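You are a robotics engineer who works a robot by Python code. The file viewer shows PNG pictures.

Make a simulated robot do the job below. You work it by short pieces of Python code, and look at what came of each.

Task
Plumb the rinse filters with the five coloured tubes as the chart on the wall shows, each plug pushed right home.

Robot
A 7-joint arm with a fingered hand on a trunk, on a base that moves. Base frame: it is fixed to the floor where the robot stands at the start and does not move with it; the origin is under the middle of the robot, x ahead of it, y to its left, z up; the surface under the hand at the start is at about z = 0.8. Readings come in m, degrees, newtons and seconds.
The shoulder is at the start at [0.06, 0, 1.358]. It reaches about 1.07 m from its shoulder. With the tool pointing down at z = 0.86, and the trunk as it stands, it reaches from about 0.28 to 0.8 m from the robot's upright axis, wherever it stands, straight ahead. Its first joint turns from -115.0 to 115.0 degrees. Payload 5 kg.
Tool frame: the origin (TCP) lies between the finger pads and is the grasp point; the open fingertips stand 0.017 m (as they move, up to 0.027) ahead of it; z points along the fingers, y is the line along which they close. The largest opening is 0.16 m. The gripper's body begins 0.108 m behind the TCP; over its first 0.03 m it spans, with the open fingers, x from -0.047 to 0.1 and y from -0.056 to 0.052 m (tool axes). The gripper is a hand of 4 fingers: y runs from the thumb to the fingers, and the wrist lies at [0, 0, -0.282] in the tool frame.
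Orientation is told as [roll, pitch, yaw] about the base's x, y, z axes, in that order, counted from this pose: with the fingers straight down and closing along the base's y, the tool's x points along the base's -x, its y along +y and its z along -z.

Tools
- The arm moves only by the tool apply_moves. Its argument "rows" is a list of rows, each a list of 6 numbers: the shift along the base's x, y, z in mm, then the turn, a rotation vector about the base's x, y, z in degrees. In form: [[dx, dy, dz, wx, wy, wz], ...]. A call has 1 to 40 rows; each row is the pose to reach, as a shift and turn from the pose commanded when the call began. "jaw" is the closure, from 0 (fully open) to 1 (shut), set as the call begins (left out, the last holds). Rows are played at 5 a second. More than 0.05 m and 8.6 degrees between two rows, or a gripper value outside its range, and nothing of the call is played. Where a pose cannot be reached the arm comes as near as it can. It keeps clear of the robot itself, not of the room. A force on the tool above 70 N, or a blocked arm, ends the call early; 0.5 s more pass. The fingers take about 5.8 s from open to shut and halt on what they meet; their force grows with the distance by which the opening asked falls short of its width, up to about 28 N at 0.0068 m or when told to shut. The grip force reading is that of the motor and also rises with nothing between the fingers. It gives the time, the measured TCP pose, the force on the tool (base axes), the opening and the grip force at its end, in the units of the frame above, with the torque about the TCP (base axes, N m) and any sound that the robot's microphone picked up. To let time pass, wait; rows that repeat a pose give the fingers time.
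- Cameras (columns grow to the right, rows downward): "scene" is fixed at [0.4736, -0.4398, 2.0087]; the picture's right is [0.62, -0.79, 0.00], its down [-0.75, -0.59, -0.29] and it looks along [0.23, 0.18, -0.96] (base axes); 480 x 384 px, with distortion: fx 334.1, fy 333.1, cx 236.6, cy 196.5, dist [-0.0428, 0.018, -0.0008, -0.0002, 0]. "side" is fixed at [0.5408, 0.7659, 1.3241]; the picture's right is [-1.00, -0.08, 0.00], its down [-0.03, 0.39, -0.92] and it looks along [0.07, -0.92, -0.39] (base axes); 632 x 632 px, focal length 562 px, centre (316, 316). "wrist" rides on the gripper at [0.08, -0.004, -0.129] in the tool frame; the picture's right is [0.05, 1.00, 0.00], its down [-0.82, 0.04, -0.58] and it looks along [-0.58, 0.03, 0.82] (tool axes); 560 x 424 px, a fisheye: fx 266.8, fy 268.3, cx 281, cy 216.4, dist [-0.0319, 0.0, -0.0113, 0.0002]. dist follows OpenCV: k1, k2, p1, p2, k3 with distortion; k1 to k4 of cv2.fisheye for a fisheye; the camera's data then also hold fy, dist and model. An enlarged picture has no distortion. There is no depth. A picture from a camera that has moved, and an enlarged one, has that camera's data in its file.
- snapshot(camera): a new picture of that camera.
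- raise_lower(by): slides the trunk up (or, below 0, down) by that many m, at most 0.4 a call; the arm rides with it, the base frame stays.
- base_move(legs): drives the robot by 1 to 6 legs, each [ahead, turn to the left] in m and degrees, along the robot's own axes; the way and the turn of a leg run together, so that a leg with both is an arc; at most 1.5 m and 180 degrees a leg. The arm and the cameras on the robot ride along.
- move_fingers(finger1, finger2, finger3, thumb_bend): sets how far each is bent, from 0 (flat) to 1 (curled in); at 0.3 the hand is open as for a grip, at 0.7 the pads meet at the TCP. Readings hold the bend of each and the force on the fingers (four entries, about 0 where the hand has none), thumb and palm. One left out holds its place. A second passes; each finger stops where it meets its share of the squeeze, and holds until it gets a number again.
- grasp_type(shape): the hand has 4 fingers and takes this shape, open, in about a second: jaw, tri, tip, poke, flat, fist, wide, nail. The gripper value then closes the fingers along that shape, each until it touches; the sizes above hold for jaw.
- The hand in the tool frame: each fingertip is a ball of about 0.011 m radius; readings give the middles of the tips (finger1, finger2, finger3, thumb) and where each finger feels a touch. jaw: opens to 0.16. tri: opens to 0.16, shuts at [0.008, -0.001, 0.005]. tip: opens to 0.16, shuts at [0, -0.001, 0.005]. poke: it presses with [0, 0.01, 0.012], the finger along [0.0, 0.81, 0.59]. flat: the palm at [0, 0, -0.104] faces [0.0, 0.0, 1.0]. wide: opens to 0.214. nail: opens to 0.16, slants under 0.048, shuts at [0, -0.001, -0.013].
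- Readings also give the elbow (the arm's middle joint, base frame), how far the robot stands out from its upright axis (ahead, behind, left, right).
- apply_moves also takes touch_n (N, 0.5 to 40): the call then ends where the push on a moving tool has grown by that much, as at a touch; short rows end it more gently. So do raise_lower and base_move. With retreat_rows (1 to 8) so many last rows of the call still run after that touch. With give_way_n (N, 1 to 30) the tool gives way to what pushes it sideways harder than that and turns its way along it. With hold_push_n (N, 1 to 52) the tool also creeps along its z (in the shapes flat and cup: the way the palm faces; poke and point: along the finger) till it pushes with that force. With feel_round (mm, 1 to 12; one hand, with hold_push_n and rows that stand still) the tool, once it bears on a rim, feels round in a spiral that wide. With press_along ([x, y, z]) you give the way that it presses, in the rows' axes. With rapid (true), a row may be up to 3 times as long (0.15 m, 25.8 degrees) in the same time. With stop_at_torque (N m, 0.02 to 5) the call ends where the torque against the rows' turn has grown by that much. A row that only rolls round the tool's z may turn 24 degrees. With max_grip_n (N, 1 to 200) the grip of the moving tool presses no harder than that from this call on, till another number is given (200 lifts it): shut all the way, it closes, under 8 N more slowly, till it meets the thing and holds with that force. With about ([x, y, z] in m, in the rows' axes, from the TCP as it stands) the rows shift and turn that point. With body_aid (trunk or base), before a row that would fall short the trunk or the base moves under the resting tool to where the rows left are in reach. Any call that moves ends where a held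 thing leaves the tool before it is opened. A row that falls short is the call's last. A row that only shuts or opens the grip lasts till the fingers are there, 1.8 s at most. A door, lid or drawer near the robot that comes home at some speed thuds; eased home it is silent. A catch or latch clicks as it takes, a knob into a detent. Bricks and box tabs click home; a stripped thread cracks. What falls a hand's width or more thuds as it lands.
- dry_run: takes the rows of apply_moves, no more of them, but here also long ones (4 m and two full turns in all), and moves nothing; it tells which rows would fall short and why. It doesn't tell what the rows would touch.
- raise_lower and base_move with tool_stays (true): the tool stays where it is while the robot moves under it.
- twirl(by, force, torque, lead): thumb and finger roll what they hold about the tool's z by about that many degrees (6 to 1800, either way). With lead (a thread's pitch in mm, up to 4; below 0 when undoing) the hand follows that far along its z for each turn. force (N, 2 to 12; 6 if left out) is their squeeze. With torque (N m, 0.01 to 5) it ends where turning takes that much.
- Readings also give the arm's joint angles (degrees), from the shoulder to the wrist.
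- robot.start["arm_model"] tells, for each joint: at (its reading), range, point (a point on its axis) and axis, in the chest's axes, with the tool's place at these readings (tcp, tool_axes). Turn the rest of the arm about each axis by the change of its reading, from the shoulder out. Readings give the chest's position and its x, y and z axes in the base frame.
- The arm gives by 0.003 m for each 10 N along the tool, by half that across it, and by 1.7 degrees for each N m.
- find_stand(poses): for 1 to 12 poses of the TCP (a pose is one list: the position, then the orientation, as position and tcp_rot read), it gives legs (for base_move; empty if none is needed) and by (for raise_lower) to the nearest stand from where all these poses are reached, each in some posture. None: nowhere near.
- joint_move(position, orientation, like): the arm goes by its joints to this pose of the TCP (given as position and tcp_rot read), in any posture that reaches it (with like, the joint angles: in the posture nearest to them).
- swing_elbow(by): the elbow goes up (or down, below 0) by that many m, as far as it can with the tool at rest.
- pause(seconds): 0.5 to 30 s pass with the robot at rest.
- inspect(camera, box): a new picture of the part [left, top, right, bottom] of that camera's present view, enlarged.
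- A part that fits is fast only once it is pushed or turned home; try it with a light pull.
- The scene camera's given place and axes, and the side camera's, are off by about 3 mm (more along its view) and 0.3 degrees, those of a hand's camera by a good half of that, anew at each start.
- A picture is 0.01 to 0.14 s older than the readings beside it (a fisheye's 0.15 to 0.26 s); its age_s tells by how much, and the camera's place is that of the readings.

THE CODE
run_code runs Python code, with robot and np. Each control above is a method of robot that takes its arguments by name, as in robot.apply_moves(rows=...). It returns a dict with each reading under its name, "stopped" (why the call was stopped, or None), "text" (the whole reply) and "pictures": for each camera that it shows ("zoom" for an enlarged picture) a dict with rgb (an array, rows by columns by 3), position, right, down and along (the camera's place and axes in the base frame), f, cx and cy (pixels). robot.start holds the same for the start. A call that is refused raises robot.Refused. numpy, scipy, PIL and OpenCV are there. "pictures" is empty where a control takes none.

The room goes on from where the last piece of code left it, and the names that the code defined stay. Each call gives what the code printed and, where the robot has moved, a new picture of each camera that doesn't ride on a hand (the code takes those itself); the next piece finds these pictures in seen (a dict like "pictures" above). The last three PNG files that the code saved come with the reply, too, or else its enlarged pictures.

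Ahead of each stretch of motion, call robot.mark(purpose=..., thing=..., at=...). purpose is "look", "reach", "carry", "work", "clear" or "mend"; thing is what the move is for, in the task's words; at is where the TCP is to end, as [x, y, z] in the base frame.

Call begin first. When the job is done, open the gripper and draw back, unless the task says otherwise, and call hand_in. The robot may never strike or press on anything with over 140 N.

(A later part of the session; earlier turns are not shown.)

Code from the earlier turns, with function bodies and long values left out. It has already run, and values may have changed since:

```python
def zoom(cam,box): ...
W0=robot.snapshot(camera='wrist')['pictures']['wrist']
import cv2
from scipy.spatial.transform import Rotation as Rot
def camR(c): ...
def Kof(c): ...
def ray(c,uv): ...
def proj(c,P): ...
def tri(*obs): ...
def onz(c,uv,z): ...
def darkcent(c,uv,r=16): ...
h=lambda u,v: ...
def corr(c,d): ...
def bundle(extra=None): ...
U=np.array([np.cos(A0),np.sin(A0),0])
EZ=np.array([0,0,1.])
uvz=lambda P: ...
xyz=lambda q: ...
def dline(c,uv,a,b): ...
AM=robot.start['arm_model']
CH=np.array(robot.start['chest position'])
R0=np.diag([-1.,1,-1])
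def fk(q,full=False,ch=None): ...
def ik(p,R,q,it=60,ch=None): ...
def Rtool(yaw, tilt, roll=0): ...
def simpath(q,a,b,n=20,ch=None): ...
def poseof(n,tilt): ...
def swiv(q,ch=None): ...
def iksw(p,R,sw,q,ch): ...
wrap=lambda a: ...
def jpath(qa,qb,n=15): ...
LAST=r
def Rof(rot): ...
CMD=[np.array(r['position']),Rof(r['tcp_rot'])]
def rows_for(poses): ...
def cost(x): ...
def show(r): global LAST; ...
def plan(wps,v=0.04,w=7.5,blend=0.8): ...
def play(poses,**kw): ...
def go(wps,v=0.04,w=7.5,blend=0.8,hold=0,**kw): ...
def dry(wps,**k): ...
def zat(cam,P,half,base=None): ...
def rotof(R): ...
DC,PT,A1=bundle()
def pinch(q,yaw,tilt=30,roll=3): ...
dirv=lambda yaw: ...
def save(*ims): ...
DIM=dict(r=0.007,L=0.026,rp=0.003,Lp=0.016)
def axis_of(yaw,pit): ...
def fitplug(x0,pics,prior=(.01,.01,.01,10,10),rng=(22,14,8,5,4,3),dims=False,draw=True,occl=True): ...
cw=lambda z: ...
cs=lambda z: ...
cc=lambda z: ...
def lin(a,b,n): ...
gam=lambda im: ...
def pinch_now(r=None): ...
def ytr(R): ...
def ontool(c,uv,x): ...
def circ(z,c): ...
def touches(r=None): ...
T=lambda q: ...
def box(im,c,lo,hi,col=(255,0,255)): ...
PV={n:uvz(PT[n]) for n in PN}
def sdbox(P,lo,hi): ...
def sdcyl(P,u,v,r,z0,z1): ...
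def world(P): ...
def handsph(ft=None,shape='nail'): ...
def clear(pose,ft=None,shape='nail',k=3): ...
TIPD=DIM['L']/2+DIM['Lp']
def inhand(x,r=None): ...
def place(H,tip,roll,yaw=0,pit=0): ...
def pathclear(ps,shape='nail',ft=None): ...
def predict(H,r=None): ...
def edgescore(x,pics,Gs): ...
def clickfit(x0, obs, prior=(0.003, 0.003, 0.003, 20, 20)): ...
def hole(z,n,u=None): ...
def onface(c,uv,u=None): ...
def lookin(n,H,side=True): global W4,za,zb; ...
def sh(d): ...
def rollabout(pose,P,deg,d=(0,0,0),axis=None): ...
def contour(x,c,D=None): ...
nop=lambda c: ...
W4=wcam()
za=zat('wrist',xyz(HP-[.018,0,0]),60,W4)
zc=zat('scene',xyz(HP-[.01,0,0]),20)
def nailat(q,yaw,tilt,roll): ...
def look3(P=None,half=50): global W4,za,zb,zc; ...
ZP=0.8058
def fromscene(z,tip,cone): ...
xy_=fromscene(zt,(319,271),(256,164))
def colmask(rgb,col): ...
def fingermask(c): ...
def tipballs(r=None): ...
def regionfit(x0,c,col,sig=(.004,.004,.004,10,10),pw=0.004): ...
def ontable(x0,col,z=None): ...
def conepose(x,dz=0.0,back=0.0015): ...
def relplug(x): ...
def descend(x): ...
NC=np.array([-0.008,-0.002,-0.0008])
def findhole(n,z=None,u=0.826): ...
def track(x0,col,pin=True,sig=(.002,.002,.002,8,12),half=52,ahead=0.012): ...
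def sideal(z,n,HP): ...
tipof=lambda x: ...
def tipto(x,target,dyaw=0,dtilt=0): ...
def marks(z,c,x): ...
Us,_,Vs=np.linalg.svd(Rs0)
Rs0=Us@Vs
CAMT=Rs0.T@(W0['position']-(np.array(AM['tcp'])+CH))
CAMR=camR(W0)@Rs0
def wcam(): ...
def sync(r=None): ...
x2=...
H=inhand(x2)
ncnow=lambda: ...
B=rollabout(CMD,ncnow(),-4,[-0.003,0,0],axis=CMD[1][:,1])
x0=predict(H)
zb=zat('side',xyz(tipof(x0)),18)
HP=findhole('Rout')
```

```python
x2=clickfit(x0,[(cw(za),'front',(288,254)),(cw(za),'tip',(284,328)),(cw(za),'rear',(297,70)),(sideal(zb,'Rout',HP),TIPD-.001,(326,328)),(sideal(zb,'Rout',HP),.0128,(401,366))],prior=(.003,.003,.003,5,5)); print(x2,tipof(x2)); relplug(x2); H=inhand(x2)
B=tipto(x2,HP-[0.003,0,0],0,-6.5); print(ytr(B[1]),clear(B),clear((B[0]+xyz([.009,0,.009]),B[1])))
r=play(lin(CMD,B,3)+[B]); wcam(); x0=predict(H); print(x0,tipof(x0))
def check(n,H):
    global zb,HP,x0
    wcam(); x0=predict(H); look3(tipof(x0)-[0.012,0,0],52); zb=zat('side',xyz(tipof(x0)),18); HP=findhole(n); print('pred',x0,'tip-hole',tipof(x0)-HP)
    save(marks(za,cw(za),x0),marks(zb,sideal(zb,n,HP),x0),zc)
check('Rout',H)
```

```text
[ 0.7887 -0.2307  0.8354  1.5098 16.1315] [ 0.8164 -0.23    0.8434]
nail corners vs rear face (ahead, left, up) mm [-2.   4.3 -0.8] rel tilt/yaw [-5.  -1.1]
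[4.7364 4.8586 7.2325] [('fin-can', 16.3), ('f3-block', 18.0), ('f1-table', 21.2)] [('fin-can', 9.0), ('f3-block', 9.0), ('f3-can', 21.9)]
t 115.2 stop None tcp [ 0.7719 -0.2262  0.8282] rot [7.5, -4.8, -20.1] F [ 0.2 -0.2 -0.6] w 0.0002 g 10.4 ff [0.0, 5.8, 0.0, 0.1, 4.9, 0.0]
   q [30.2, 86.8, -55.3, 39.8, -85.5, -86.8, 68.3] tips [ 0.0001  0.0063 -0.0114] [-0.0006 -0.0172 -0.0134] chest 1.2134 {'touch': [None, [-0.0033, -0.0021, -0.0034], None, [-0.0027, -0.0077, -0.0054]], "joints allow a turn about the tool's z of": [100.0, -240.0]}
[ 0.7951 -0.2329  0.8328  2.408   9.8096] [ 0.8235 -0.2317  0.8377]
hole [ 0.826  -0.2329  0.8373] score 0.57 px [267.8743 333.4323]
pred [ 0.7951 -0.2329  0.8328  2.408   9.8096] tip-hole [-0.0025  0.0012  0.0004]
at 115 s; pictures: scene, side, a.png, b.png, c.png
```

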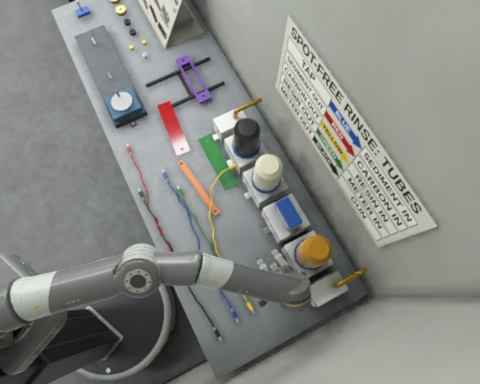

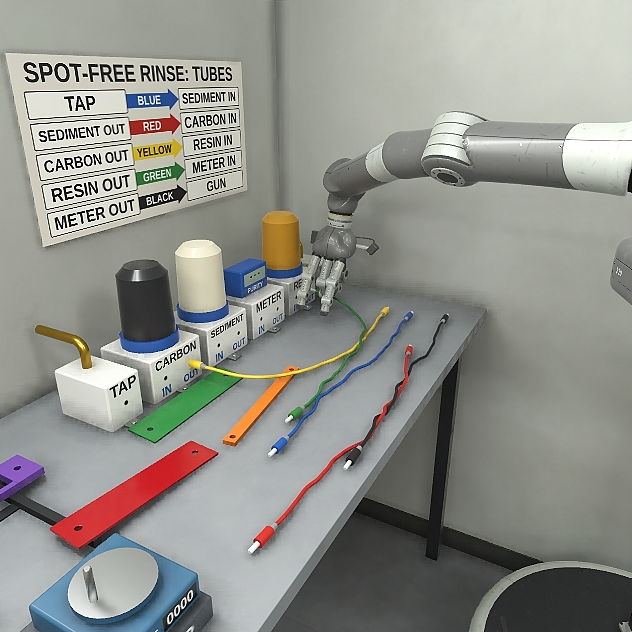

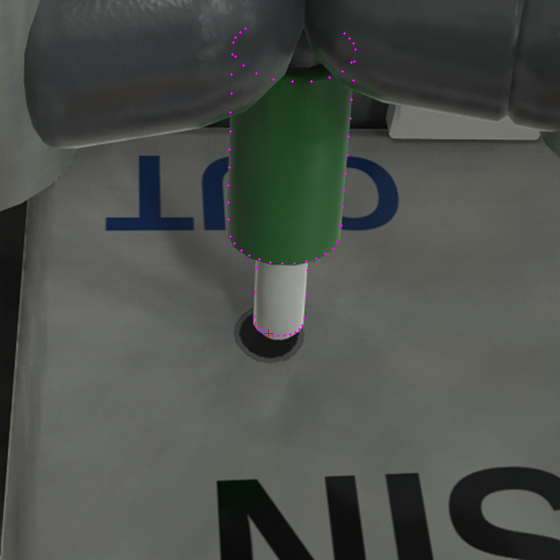

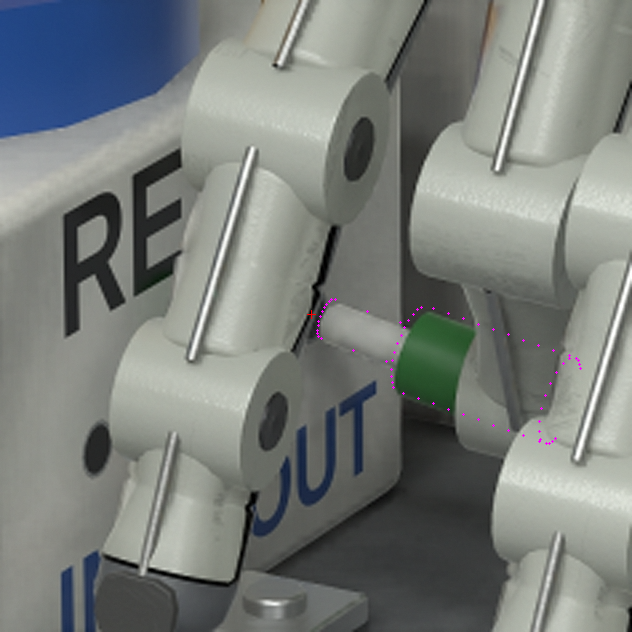

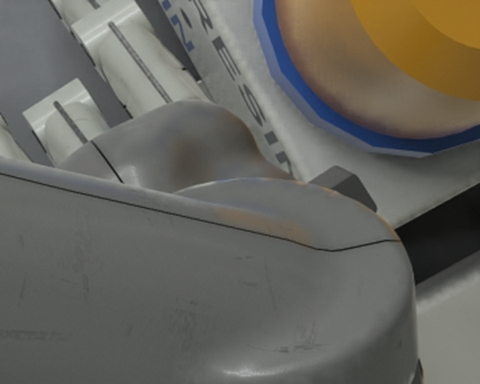

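```python
def enter(x,HP,tilt=15,yaw=7,depth=0.008,touch=6,exe=True):
    sync(); tip=tipof(x); a=uvz(axis_of(x[3],x[4])); Lg=0.045; grip=tip-a*Lg; y0,t0,r0=ytr(CMD[1]); ps=[]
    d0=tip[0]-HP[0]
    steps=[(-0.001,1),(0.001,1),(0.003,1),(0.004,0.7),(0.005,0.35),(0.0065,0.05),(depth,0)]
    if d0<-0.0045: steps=[((d0-0.001)/2,1)]+steps
    for dep,k in steps:
        aa=np.array([a[0],a[1]*k,a[2]*k]); aa/=np.linalg.norm(aa); g=HP+[dep,0,0]-aa*Lg
        f=np.clip((dep-0.003)/(depth-0.003),0,1); R=Rtool(y0+(yaw-y0)*f,t0+(tilt-t0)*f,r0)
        ps.append((xyz(g)-R@CMD[1].T@(xyz(grip)-CMD[0]),R))
    print(pathclear(ps),clear((ps[-1][0]+U*(0.018-depth),ps[-1][1])))
    if exe: r=play(ps,touch_n=touch); print(touches()); return r
robot.mark(purpose='work',thing='green tube plug into RESIN OUT',at=(PT['Rout']-0.034*U).tolist())
r=enter(x0,HP)
look3(HP-[.02,0,0],52); zb=zat('side',xyz(HP),18); save(za,zb,zc)
```

```text
(12.1, 'f3-block') [('f3-block', 4.7), ('th-block', 17.7), ('fin-can', 19.7)]
t 117.4 stop stopped in row 7: the force on the tool changed by as much as was asked; the commanded pose now lies on the row's line, as far along as the tool got tcp [ 0.778  -0.2266  0.8307] rot [7.7, -12.3, -19.5] F [-1.5  0.1 -0.6] w 0.0002 g 10.1 ff [0.0, 9.9, 0.0, 0.0, 11.5, 0.0]
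   q [27.0, 83.3, -54.3, 51.3, -81.3, -78.9, 54.7] tips [ 0.0001  0.0063 -0.0114] [-0.0003 -0.0165 -0.0119] chest 1.2125 {'touch': [None, [-0.0048, -0.0024, -0.0025], None, [-0.006, -0.0092, -0.0017]], "joints allow a turn about the tool's z of": [110.0, -230.0], 'stopped in row 7': "the force on the tool changed by as much as was asked; the commanded pose now lies on the row's line, as far along as the tool got"}
[None, array([ 0.7832, -0.229 ,  0.8364]), None, array([ 0.7853, -0.2355,  0.835 ])]
at 117 s; pictures: scene, side, a.png, b.png, c.png
```

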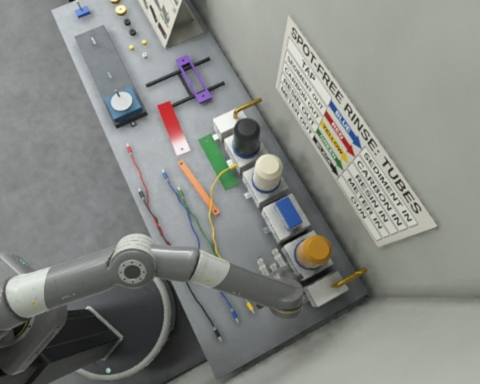

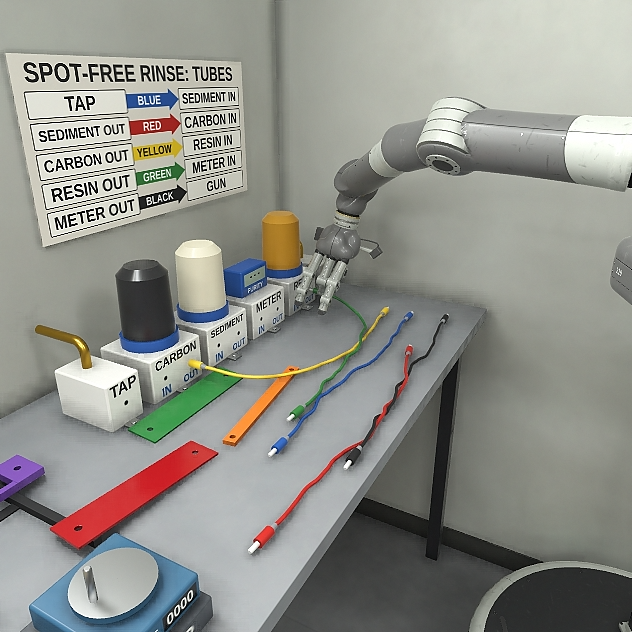

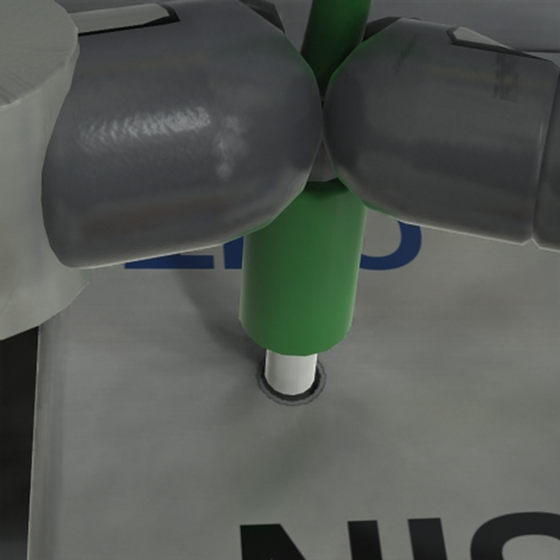

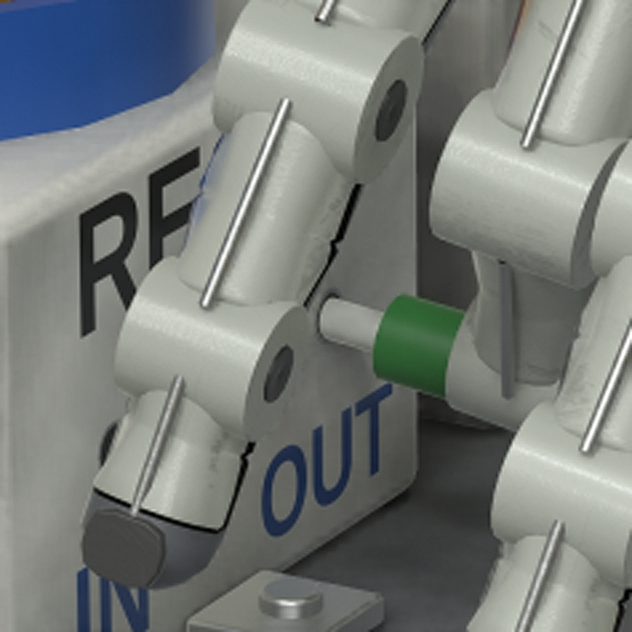

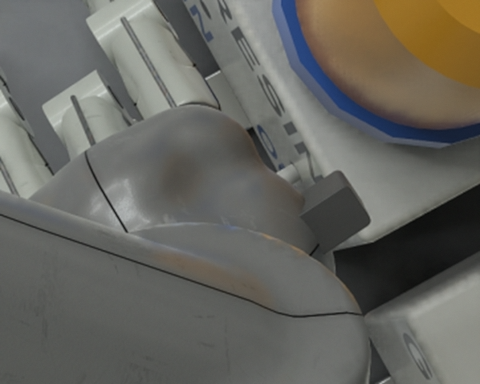

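```python
HP=onface(cw(za),(291.5,379),0.826); print(HP)
x2=clickfit(np.r_[HP-[.024,0,0],0,2],[(cw(za),'front',(295,356)),(cw(za),'rear',(309,197)),(cw(za),.0242,(291,378.5)),(sideal(zb,'Rout',HP),.0128,(398,333))],prior=(.003,.003,.003,5,5)); print(x2,tipof(x2)-HP); relplug(x2)
def push(x,HP,tilt=15,yaw=7,over=0.019,grip=20):
    sync(); a=uvz(axis_of(x[3],x[4])); rear=x[:3]-a*(DIM['L']/2); y0,t0,r0=ytr(CMD[1]); R=Rtool(yaw,tilt,r0); t=CMD[1].T@(xyz(rear)-CMD[0])
    at=lambda u:(xyz([u,HP[1],HP[2]])-R@t,R); uend=HP[0]-DIM['L']
    A=at(rear[0]+0.002); B=at(uend+over); print('rear off',rear[1:]-HP[1:],'to go',uend-rear[0],clear(at(uend+0.002)))
    r=play(lin(CMD,A,2)+lin(A,B,11),max_grip_n=grip); print(touches()); return r
r=push(x2,HP)
look3(HP-[.02,0,0],52); zb=zat('side',xyz(HP),18); save(za,zb,zc)
```

```text
[ 0.826  -0.2307  0.8396]
[ 0.8009 -0.2317  0.8366  2.1537  8.2817] [0.0035 0.0001 0.0011]
nail corners vs rear face (ahead, left, up) mm [-1.3  4.2  0.9] rel tilt/yaw [ 3.6 -3. ]
rear off [-0.0015 -0.0049] to go 0.012058953299727393 [('f3-block', 4.4), ('th-block', 17.1), ('fin-can', 18.4)]
t 120.3 stop None tcp [ 0.7918 -0.2277  0.8343] rot [7.4, -13.2, -19.1] F [-43.6   5.9  -1.6] w 0.0002 g 19.7 ff [0.0, 23.2, 0.1, 0.0, 40.4, 0.1]
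   q [28.9, 84.9, -54.2, 45.9, -81.8, -79.0, 57.2] tips [-0.0004  0.008  -0.0109] [ 0.0001 -0.0152 -0.012 ] chest 1.213 {'touch': [None, [-0.0049, -0.0005, -0.0031], None, [-0.0049, -0.0083, -0.0009]], "joints allow a turn about the tool's z of": [110.0, -230.0], 'heard': 'snap'}
[None, array([ 0.7959, -0.2282,  0.8383]), None, array([ 0.7973, -0.2355,  0.8352])]
at 120 s; pictures: scene, side, a.png, b.png, c.png
```

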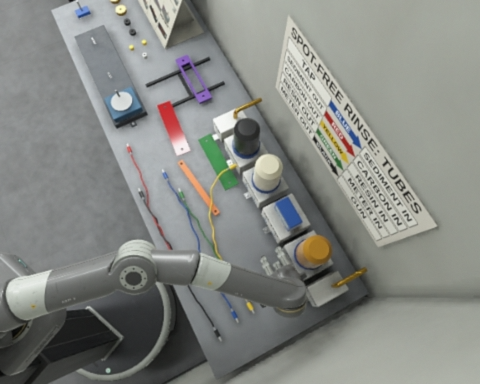

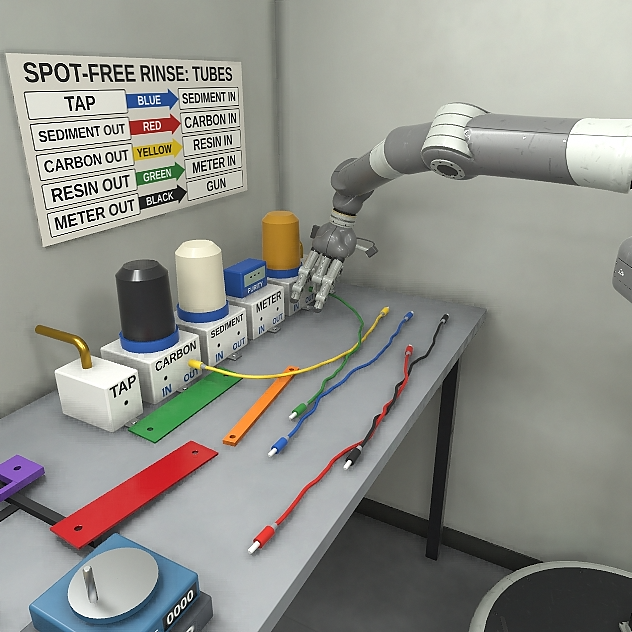

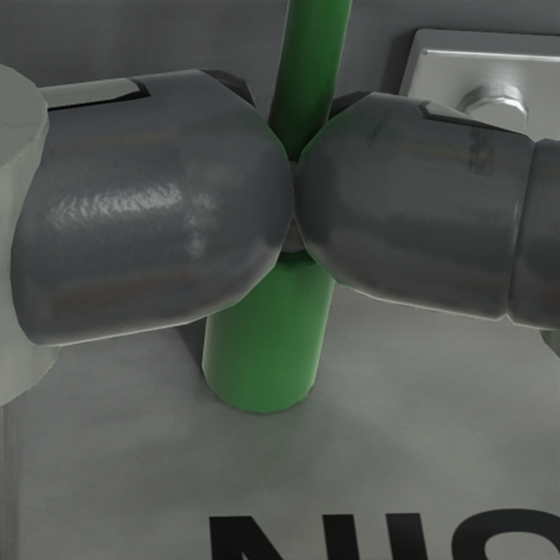

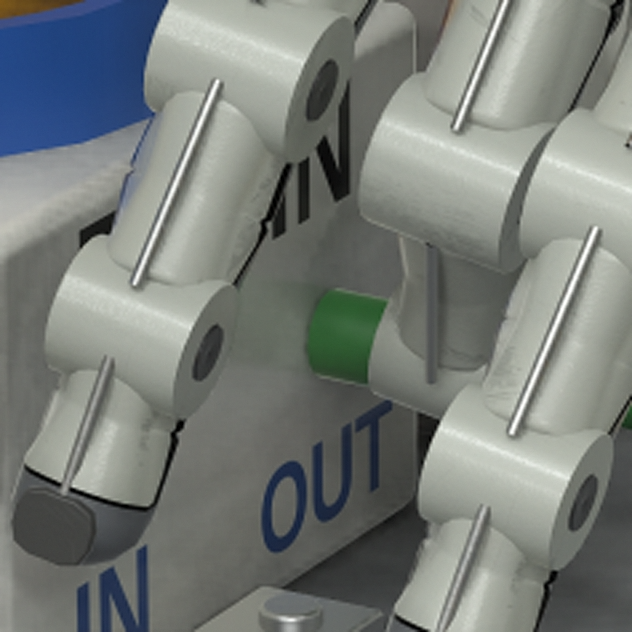

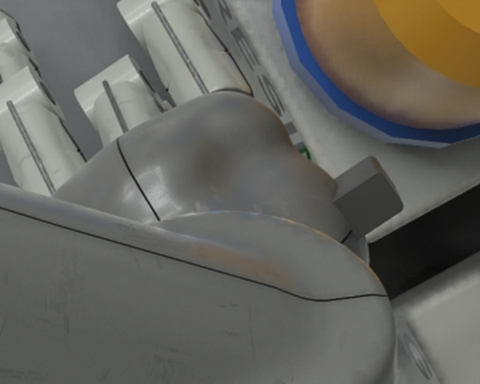

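```python
def pulltest(back=0.0215):
    z0=zat('side',xyz(HP),18)
    r=play([sh([-back*k,0,0]) for k in (0.3,0.6,0.82,0.94,1)]); z1=zat('side',xyz(HP),18)
    return np.hstack([z0['rgb'][166:466,166:466],z1['rgb'][166:466,166:466]])
im=pulltest()
zs=zoom('side',[290,270,430,410]); zt=zoom('scene',[140,150,240,230])
save(im,zs,cv2.resize(zt['rgb'],None,fx=2,fy=2,interpolation=cv2.INTER_CUBIC))
```

```text
t 121.5 stop None tcp [ 0.7901 -0.2237  0.836 ] rot [7.4, -14.2, -19.0] F [ 2.4 -1.8 -1.7] w 0.0002 g 19.8 ff [0.1, 12.5, 0.1, 0.1, 19.7, 0.1]
   q [26.9, 83.0, -54.0, 51.3, -80.6, -77.4, 53.1] tips [ 0.0011  0.0061 -0.0111] [ 0.0002 -0.0156 -0.012 ] chest 1.212 {'touch': [None, [-0.004, -0.0008, -0.003], None, [-0.0065, -0.0079, -0.0019]], "joints allow a turn about the tool's z of": [120.0, -230.0]}
at 121 s; pictures: scene, side, a.png, b.png, c.png
```

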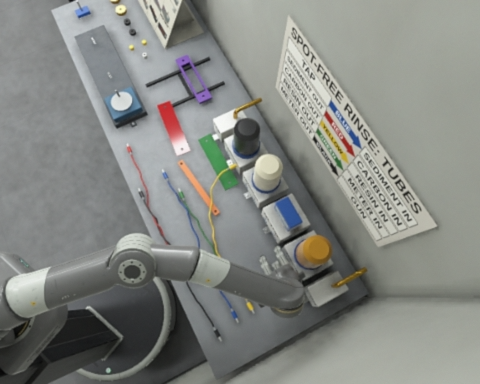

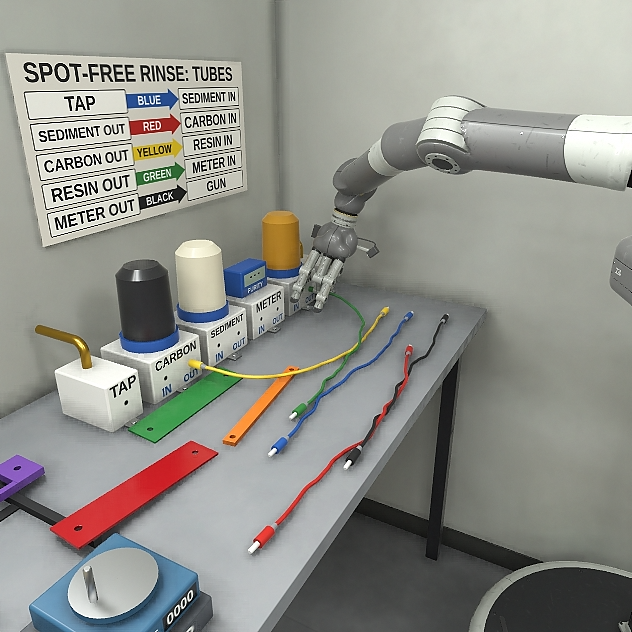

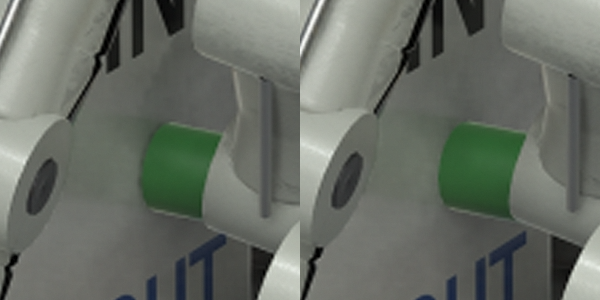

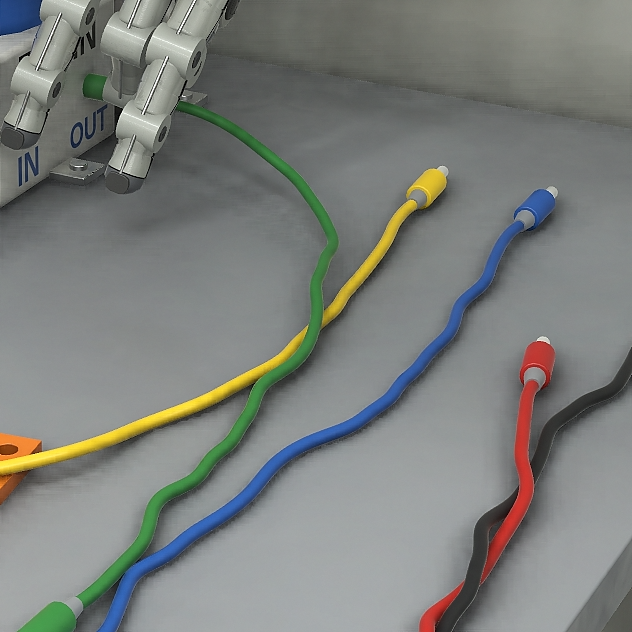

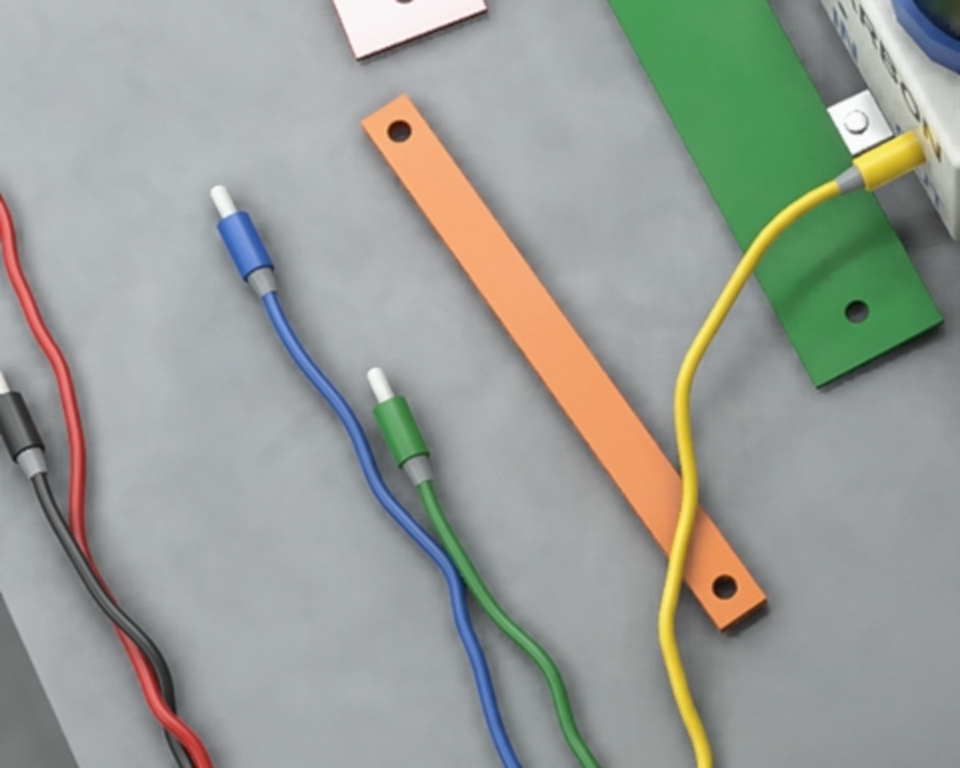

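```python
DONE=['Cout','Rout']
_world=world
def world(P):
    D=_world(P); ds=[np.full(len(P),9.)]
    for n in DONE:
        if n==CUR: continue
        rr=np.hypot(P[:,1]-PV[n][1],P[:,2]-PV[n][2])
        for r_,u0 in((.007,.80),(.0045,.789)):
            d=np.c_[rr-r_,u0-P[:,0]]; ds.append(np.linalg.norm(np.maximum(d,0),axis=1)+np.minimum(d.max(1),0))
    D['plug']=np.min(ds,0); return D
CUR='Rout'
def release(thing):
    sync(); n=ncnow(); robot.mark(purpose='clear',thing=thing,at=xyz(n+[-0.025,0,0.04]).tolist())
    play([tuple(CMD)],jaw=0.885); y,t,r_=ytr(CMD[1]); return nailat(n+[-0.018,-0.004,0.042],y,t,r_)
def hover(x,col):
    look3(x[:3]-0.006*dirv(x[3]),55); c=cw(za)
    xi=regionfit(np.r_[x[:2],ZP,x[3],0],c,col,(.004,.004,.0003,5,.5))
    x,i1=fitplug(xi,[c],prior=(.003,.003,.0001,5,.3),rng=(14,10,7,5,4,3)); relplug(x); save(np.hstack([za['rgb'],i1]),zat('side',xyz(x[:3]),55),cv2.resize(W4['rgb'],None,fx=2,fy=2)); return x
TILT,ROLL=12,3.5
up=release('green tube plug in RESIN OUT')
robot.mark(purpose='reach',thing='right plug of the yellow tube',at=xyz(xy_[:3]).tolist())
wp=[up,nailat([0.70,-0.24,0.885],-25,13,6),nailat([0.642,-0.243,0.87],-82,12,4),conepose(xy_,0.014,0.0025)]
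ps=plan(wp,v=.025,w=7); print(pathclear(ps)); t=dry(wp); print(t)
if t.startswith('every') and pathclear(ps)[0]>4:
    r=play(ps+[ps[-1]]); x1=hover(xy_,'y')
```

```text
t 122.8 stop None tcp [ 0.7885 -0.2245  0.8364] rot [7.4, -14.6, -18.9] F [-0.4  0.5 -0.3] w 0.0193 g 0.1 ff [0.1, 0.0, 0.0, 0.1, 0.1, 0.0]
   q [26.8, 82.8, -54.0, 51.8, -80.5, -77.2, 52.5] tips [-0.0003  0.0207 -0.0121] [ 0.0002 -0.022  -0.0137] chest 1.212 {'mean force': [0.7, -0.76, -1.05], "joints allow a turn about the tool's z of": [120.0, -230.0]}
(15.4, 'f3-block')
every row is in reach

t 126.9 stop None tcp [ 0.6351 -0.2328  0.8164] rot [3.4, -12.1, -111.0] F [-0.5  0.4  0.1] w 0.0193 g 0.0 ff [0.0, 0.0, 0.1, 0.0, 0.0, 0.0]
   q [4.2, 79.0, -61.4, 90.2, -88.8, -57.8, 128.7] tips [-0.0003  0.0207 -0.0121] [ 0.0002 -0.022  -0.0137] chest 1.2125 {"joints allow a turn about the tool's z of": [40.0, -300.0]}
region [  0.6322  -0.2511   0.8052 -86.5344  -0.1118] 0.79
plug [  0.6322  -0.2513   0.8052 -86.3393  -0.26  ] rms px 0.50 
nail corners vs rear face (ahead, left, up) mm [ 2.3 -0.  14.7] rel tilt/yaw [12.4 -0.2]
at 127 s; pictures: scene, side, a.png, b.png, c.png
```

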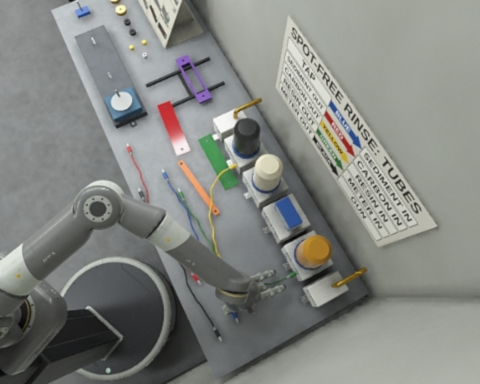

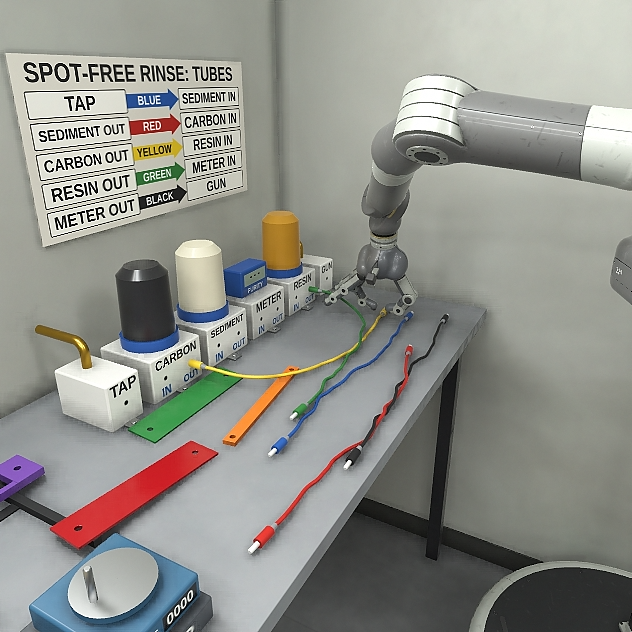

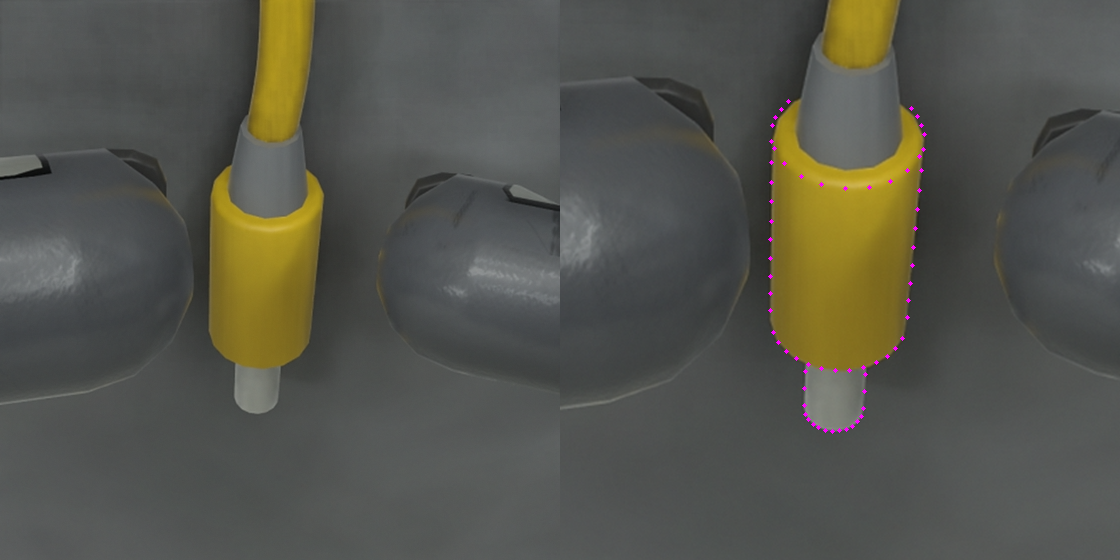

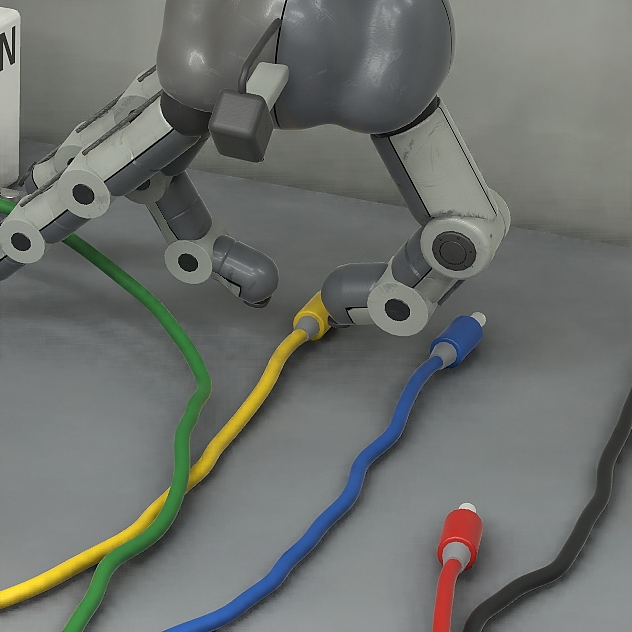

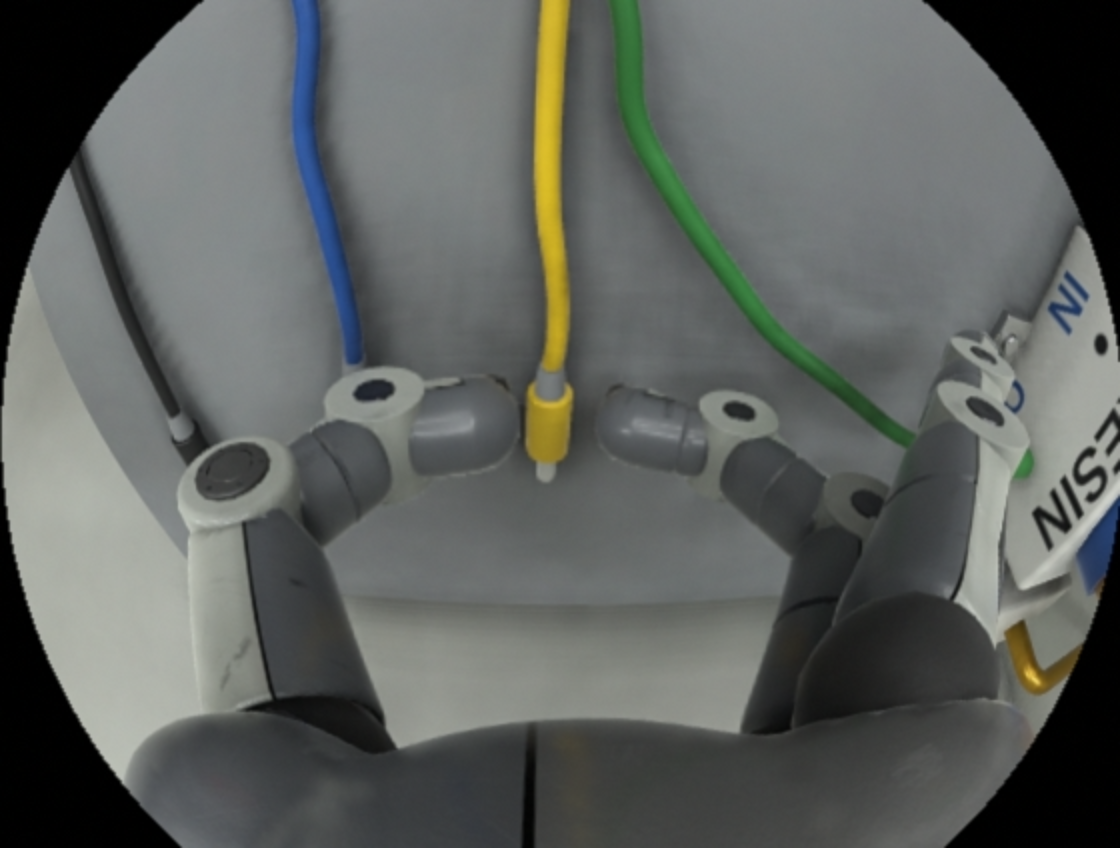

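```python
def descend(x,col,back=0.0025):
    sync(); A=conepose(x,0.003,back); B=conepose(x,-0.005,back)
    r=play(lin(CMD,A,3)+lin(A,B,4),touch_n=3); print(touches())
    look3(x[:3]-0.010*dirv(x[3]),52); c=cw(za)
    xi=regionfit(np.r_[x[:2],ZP,x[3],0],c,col,(.003,.003,.0002,3,.5))
    x,i1=fitplug(xi,[c],prior=(.003,.003,.0001,5,.3),rng=(14,10,7,5,4,3)); relplug(x); save(np.hstack([za['rgb'],i1]),zb,zc); return x
x1=descend(x1,'y')
```

```text
t 128.9 stop stopped in row 7: the force on the tool changed by as much as was asked; the commanded pose now lies on the row's line, as far along as the tool got tcp [ 0.634  -0.2295  0.8014] rot [3.7, -11.6, -111.6] F [ 0.4 -0.2  1.9] w 0.0195 g 0.1 ff [0.1, 0.1, 0.0, 0.0, 1.2, 0.0]
   q [4.2, 80.5, -60.9, 89.9, -86.9, -57.5, 128.5] tips [-0.0003  0.0207 -0.0121] [ 0.0002 -0.022  -0.0137] chest 1.2116 {'touch': [None, None, None, [0.0083, -0.023, -0.0014]], "joints allow a turn about the tool's z of": [40.0, -310.0], 'stopped in row 7': "the force on the tool changed by as much as was asked; the commanded pose now lies on the row's line, as far along as the tool got"}
pose differs [-0.004  -0.0007 -0.    ]
[None, None, None, array([ 0.6066, -0.2232,  0.7996])]
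region [  0.6297  -0.2535   0.8057 -86.5761   0.2972] 0.86
plug [  0.6297  -0.2537   0.8057 -86.3563   0.1047] rms px 0.46 
nail corners vs rear face (ahead, left, up) mm [-2.9 -0.4 -2. ] rel tilt/yaw [11.5  0.2]
at 129 s; pictures: scene, side, a.png, b.png, c.png
```

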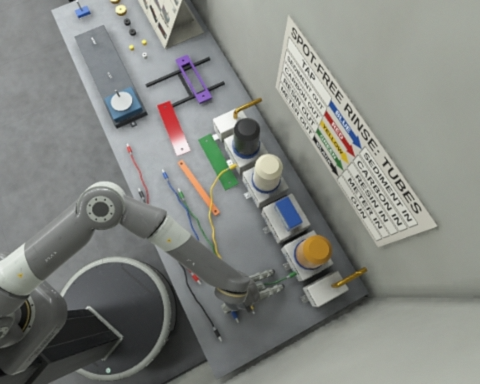

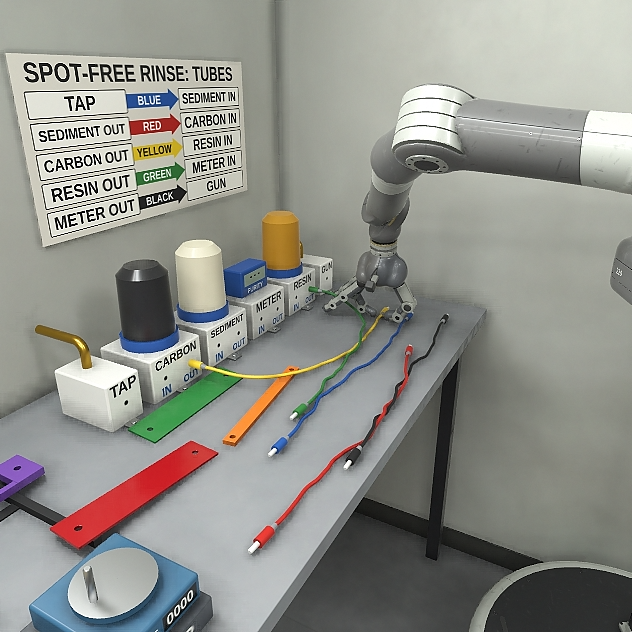

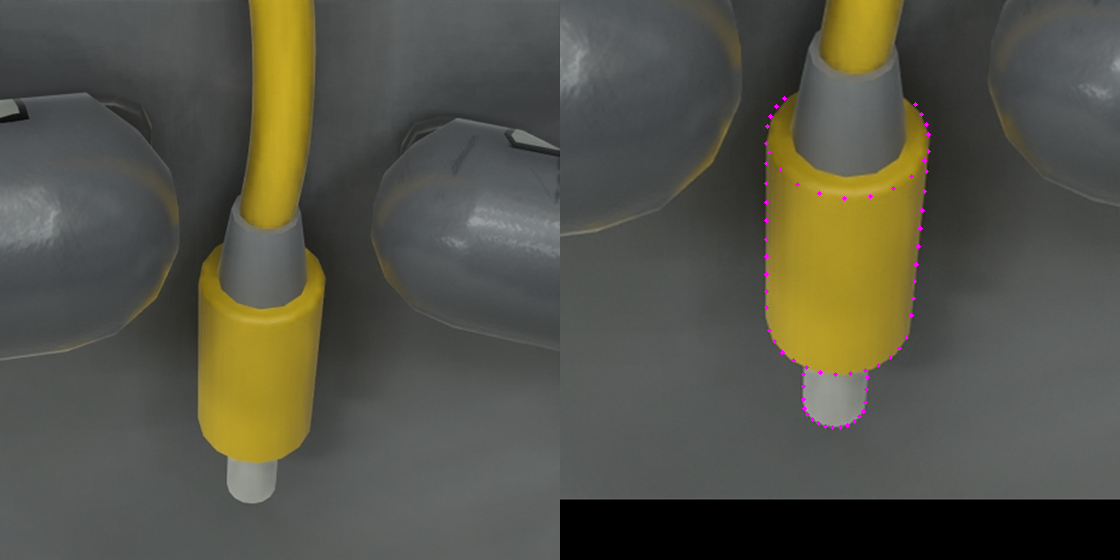

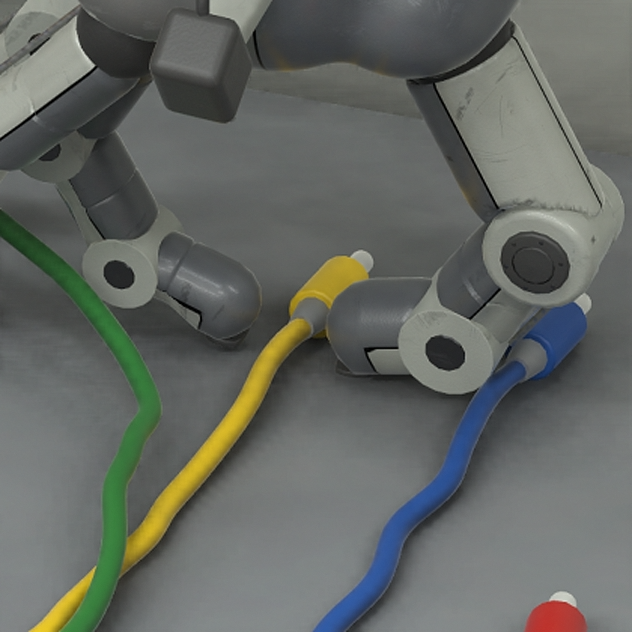

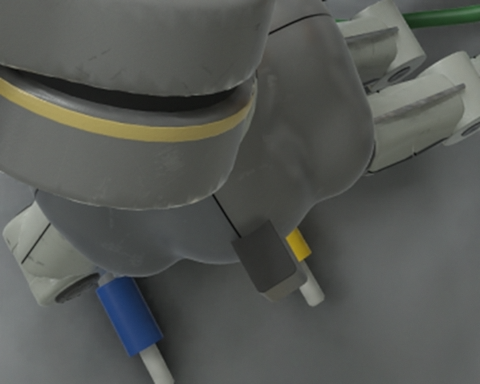

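```python
SHIFT=np.zeros(3)
def wcam():
    global SHIFT
    c=robot.snapshot(camera='wrist')['pictures']['wrist']; R=camR(c).T@CAMR; p=c['position']-R@CAMT
    if 'raw' not in LAST: LAST['raw']=np.array(LAST['position'])
    pf=np.array(LAST['chest position'])+np.array(LAST['chest axes']).T@fk(np.array(LAST['joint angles']),ch=np.zeros(3))[0]
    est=[p,LAST['raw']]; m=np.mean(est,0)
    if np.linalg.norm(pf-m)<0.004: m=(m+pf)/2
    LAST['est']=(uvz(p-m)*1e3).round(1),(uvz(LAST['raw']-m)*1e3).round(1),(uvz(pf-m)*1e3).round(1)
    SHIFT=m-p; c['position']=c['position']+SHIFT
    LAST['position']=m; LAST['tcp_rot']=Rot.from_matrix(R@R0.T).as_euler('xyz',degrees=True); return c
def zoom(cam,box):
    z=robot.inspect(camera=cam,box=box)['pictures']['zoom']
    if cam=='wrist': z['position']=z['position']+SHIFT
    return z
HG=H
def grab(x,col,thing,port):
    sync(); r=play([sh([0,0,-0.0005])],jaw=1.0,max_grip_n=10); print(touches())
    sep=r['fingertips'][1][1]-r['fingertips'][3][1]; print('sep',sep)
    if not(0.0215<sep<0.0270 and r['finger forces'][1]>2): look3(x[:3]-0.010*dirv(x[3]),52); return None
    robot.mark(purpose='carry',thing=thing,at=(PT[port]-0.06*U).tolist())
    return r
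r=grab(x1,'y','yellow tube plug to RESIN IN','Rin')
if r:
    r=play([sh([0,0,0.008]),sh([0.002,0,0.022]),sh([0.004,0,0.034]),sh([0.005,0,0.04])]); print(touches()); wcam(); print(LAST['est'])
    x0=predict((HG[0]+[0,0.004,0],HG[1])); x1=track(x0,'y',sig=(.002,.002,.002,4,8)); print(inhand(x1),HG)
```

```text
t 130.6 stop None tcp [ 0.6338 -0.2294  0.8015] rot [3.7, -11.6, -111.6] F [ 0.1 -0.1  1.7] w 0.0 g 5.2 ff [0.1, 1.3, 0.0, 0.1, 2.0, 0.1]
   q [4.1, 80.5, -60.9, 90.0, -86.8, -57.5, 128.5] tips [ 0.0012  0.0087 -0.0117] [ 0.0007 -0.0138 -0.0145] chest 1.2131 {'touch': [None, [-0.0045, 0.0008, -0.0075], None, [0.0, -0.007, -0.0046]], "joints allow a turn about the tool's z of": [40.0, -310.0]}
[None, array([ 0.6343, -0.2323,  0.8098]), None, array([ 0.6265, -0.2289,  0.8056])]
sep 0.0225
at 131 s; pictures: scene, side, a.png, b.png, c.png
```

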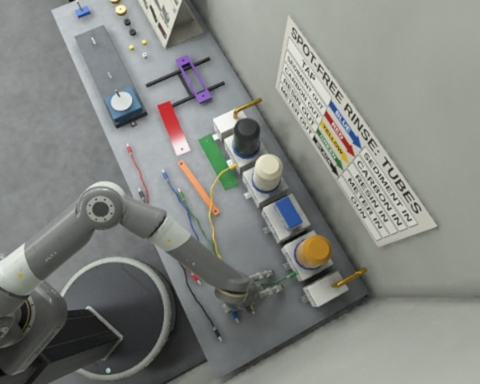

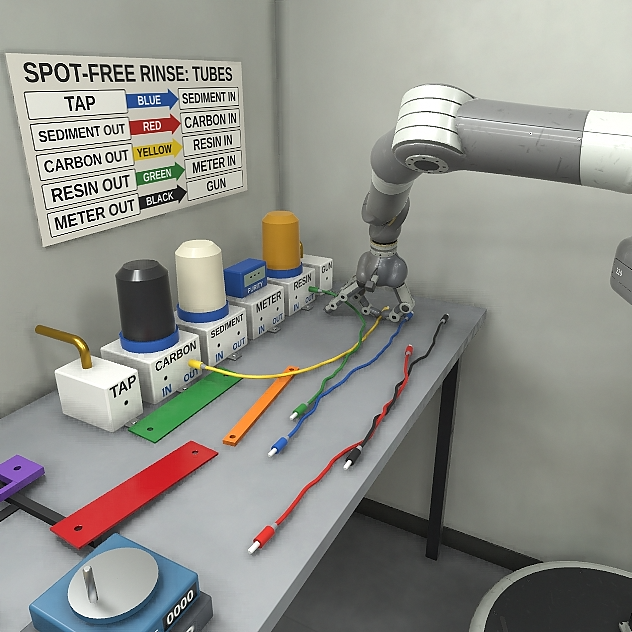

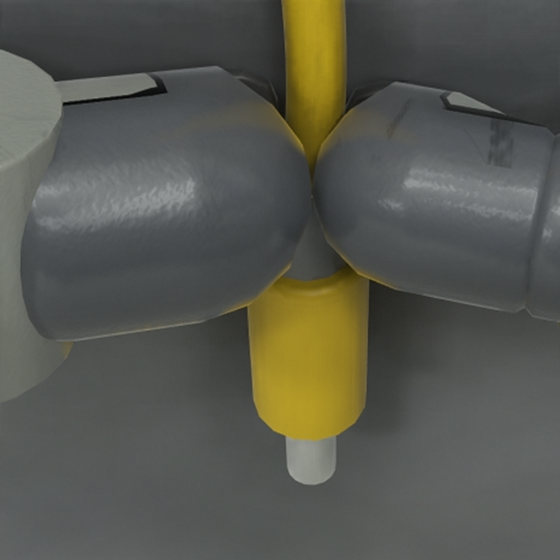

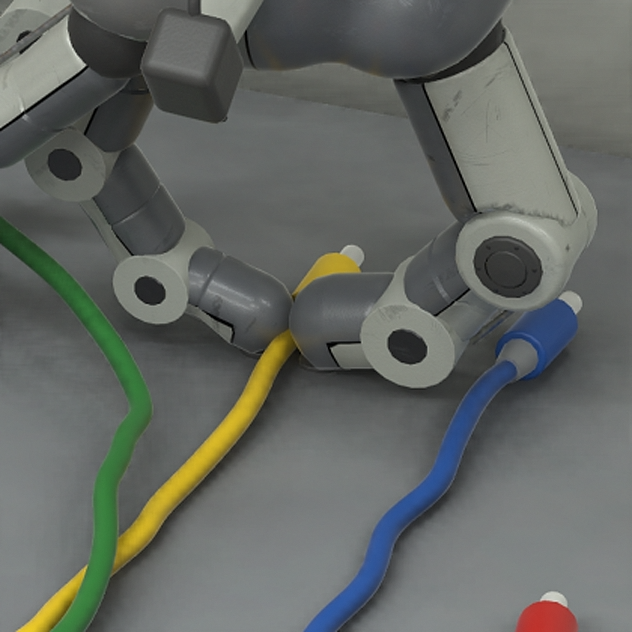

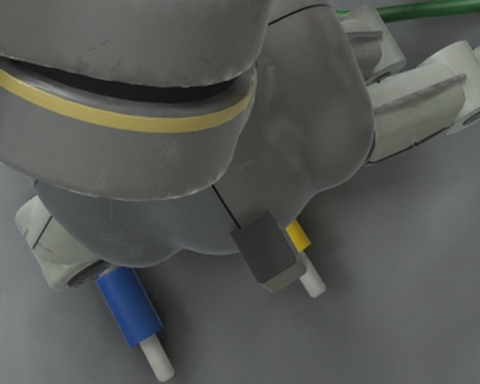

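```python
robot.mark(purpose='carry',thing='yellow tube plug to RESIN IN',at=(PT['Rin']-0.06*U).tolist())
r=play([sh([0,0,0.008]),sh([0.002,0,0.022]),sh([0.004,0,0.034]),sh([0.005,0,0.04])]); print(touches()); wcam(); print(LAST['est'])
x0=predict((HG[0]+[0,0.004,0],HG[1])); x1=track(x0,'y',sig=(.002,.002,.002,4,8)); print(inhand(x1),HG)
```

```text
t 131.8 stop None tcp [ 0.6375 -0.2293  0.8397] rot [3.8, -11.6, -111.6] F [-0.   0.5  0.4] w 0.0 g 4.1 ff [0.0, 0.9, 0.1, 0.0, 1.0, 0.0]
   q [3.2, 77.1, -63.0, 90.9, -89.4, -60.1, 130.5] tips [ 0.0012  0.0087 -0.0117] [-0.0004 -0.0141 -0.0136] chest 1.213 {'touch': [None, [-0.0035, 0.0014, -0.0062], None, [-0.0042, -0.0048, -0.0059]], "joints allow a turn about the tool's z of": [40.0, -300.0]}
[None, array([ 0.6386, -0.2314,  0.8466]), None, array([ 0.6325, -0.2325,  0.846 ])]
(array([-1.4, -0.3,  1.4]), array([-0.3, -1.2, -0.5]), array([ 0.8,  0.7, -0.4]))
region [  0.6377  -0.2541   0.8427 -84.5047   3.275 ] 0.54
plug [  0.6374  -0.2527   0.844  -83.7074   1.9655] rms px 0.34 
nail corners vs rear face (ahead, left, up) mm [-4.   0.5 -0.9] rel tilt/yaw [9.9 3.1]
pin tip [ 0.6406 -0.2814  0.845 ]
(array([-0.0532, -0.    ,  0.0062]), array([-0.9836,  0.0532,  0.1725])) (array([-0.0513, -0.007 , -0.006 ]), array([-0.9959, -0.0187, -0.088 ]))
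at 132 s; pictures: scene, side, a.png, b.png, c.png
```

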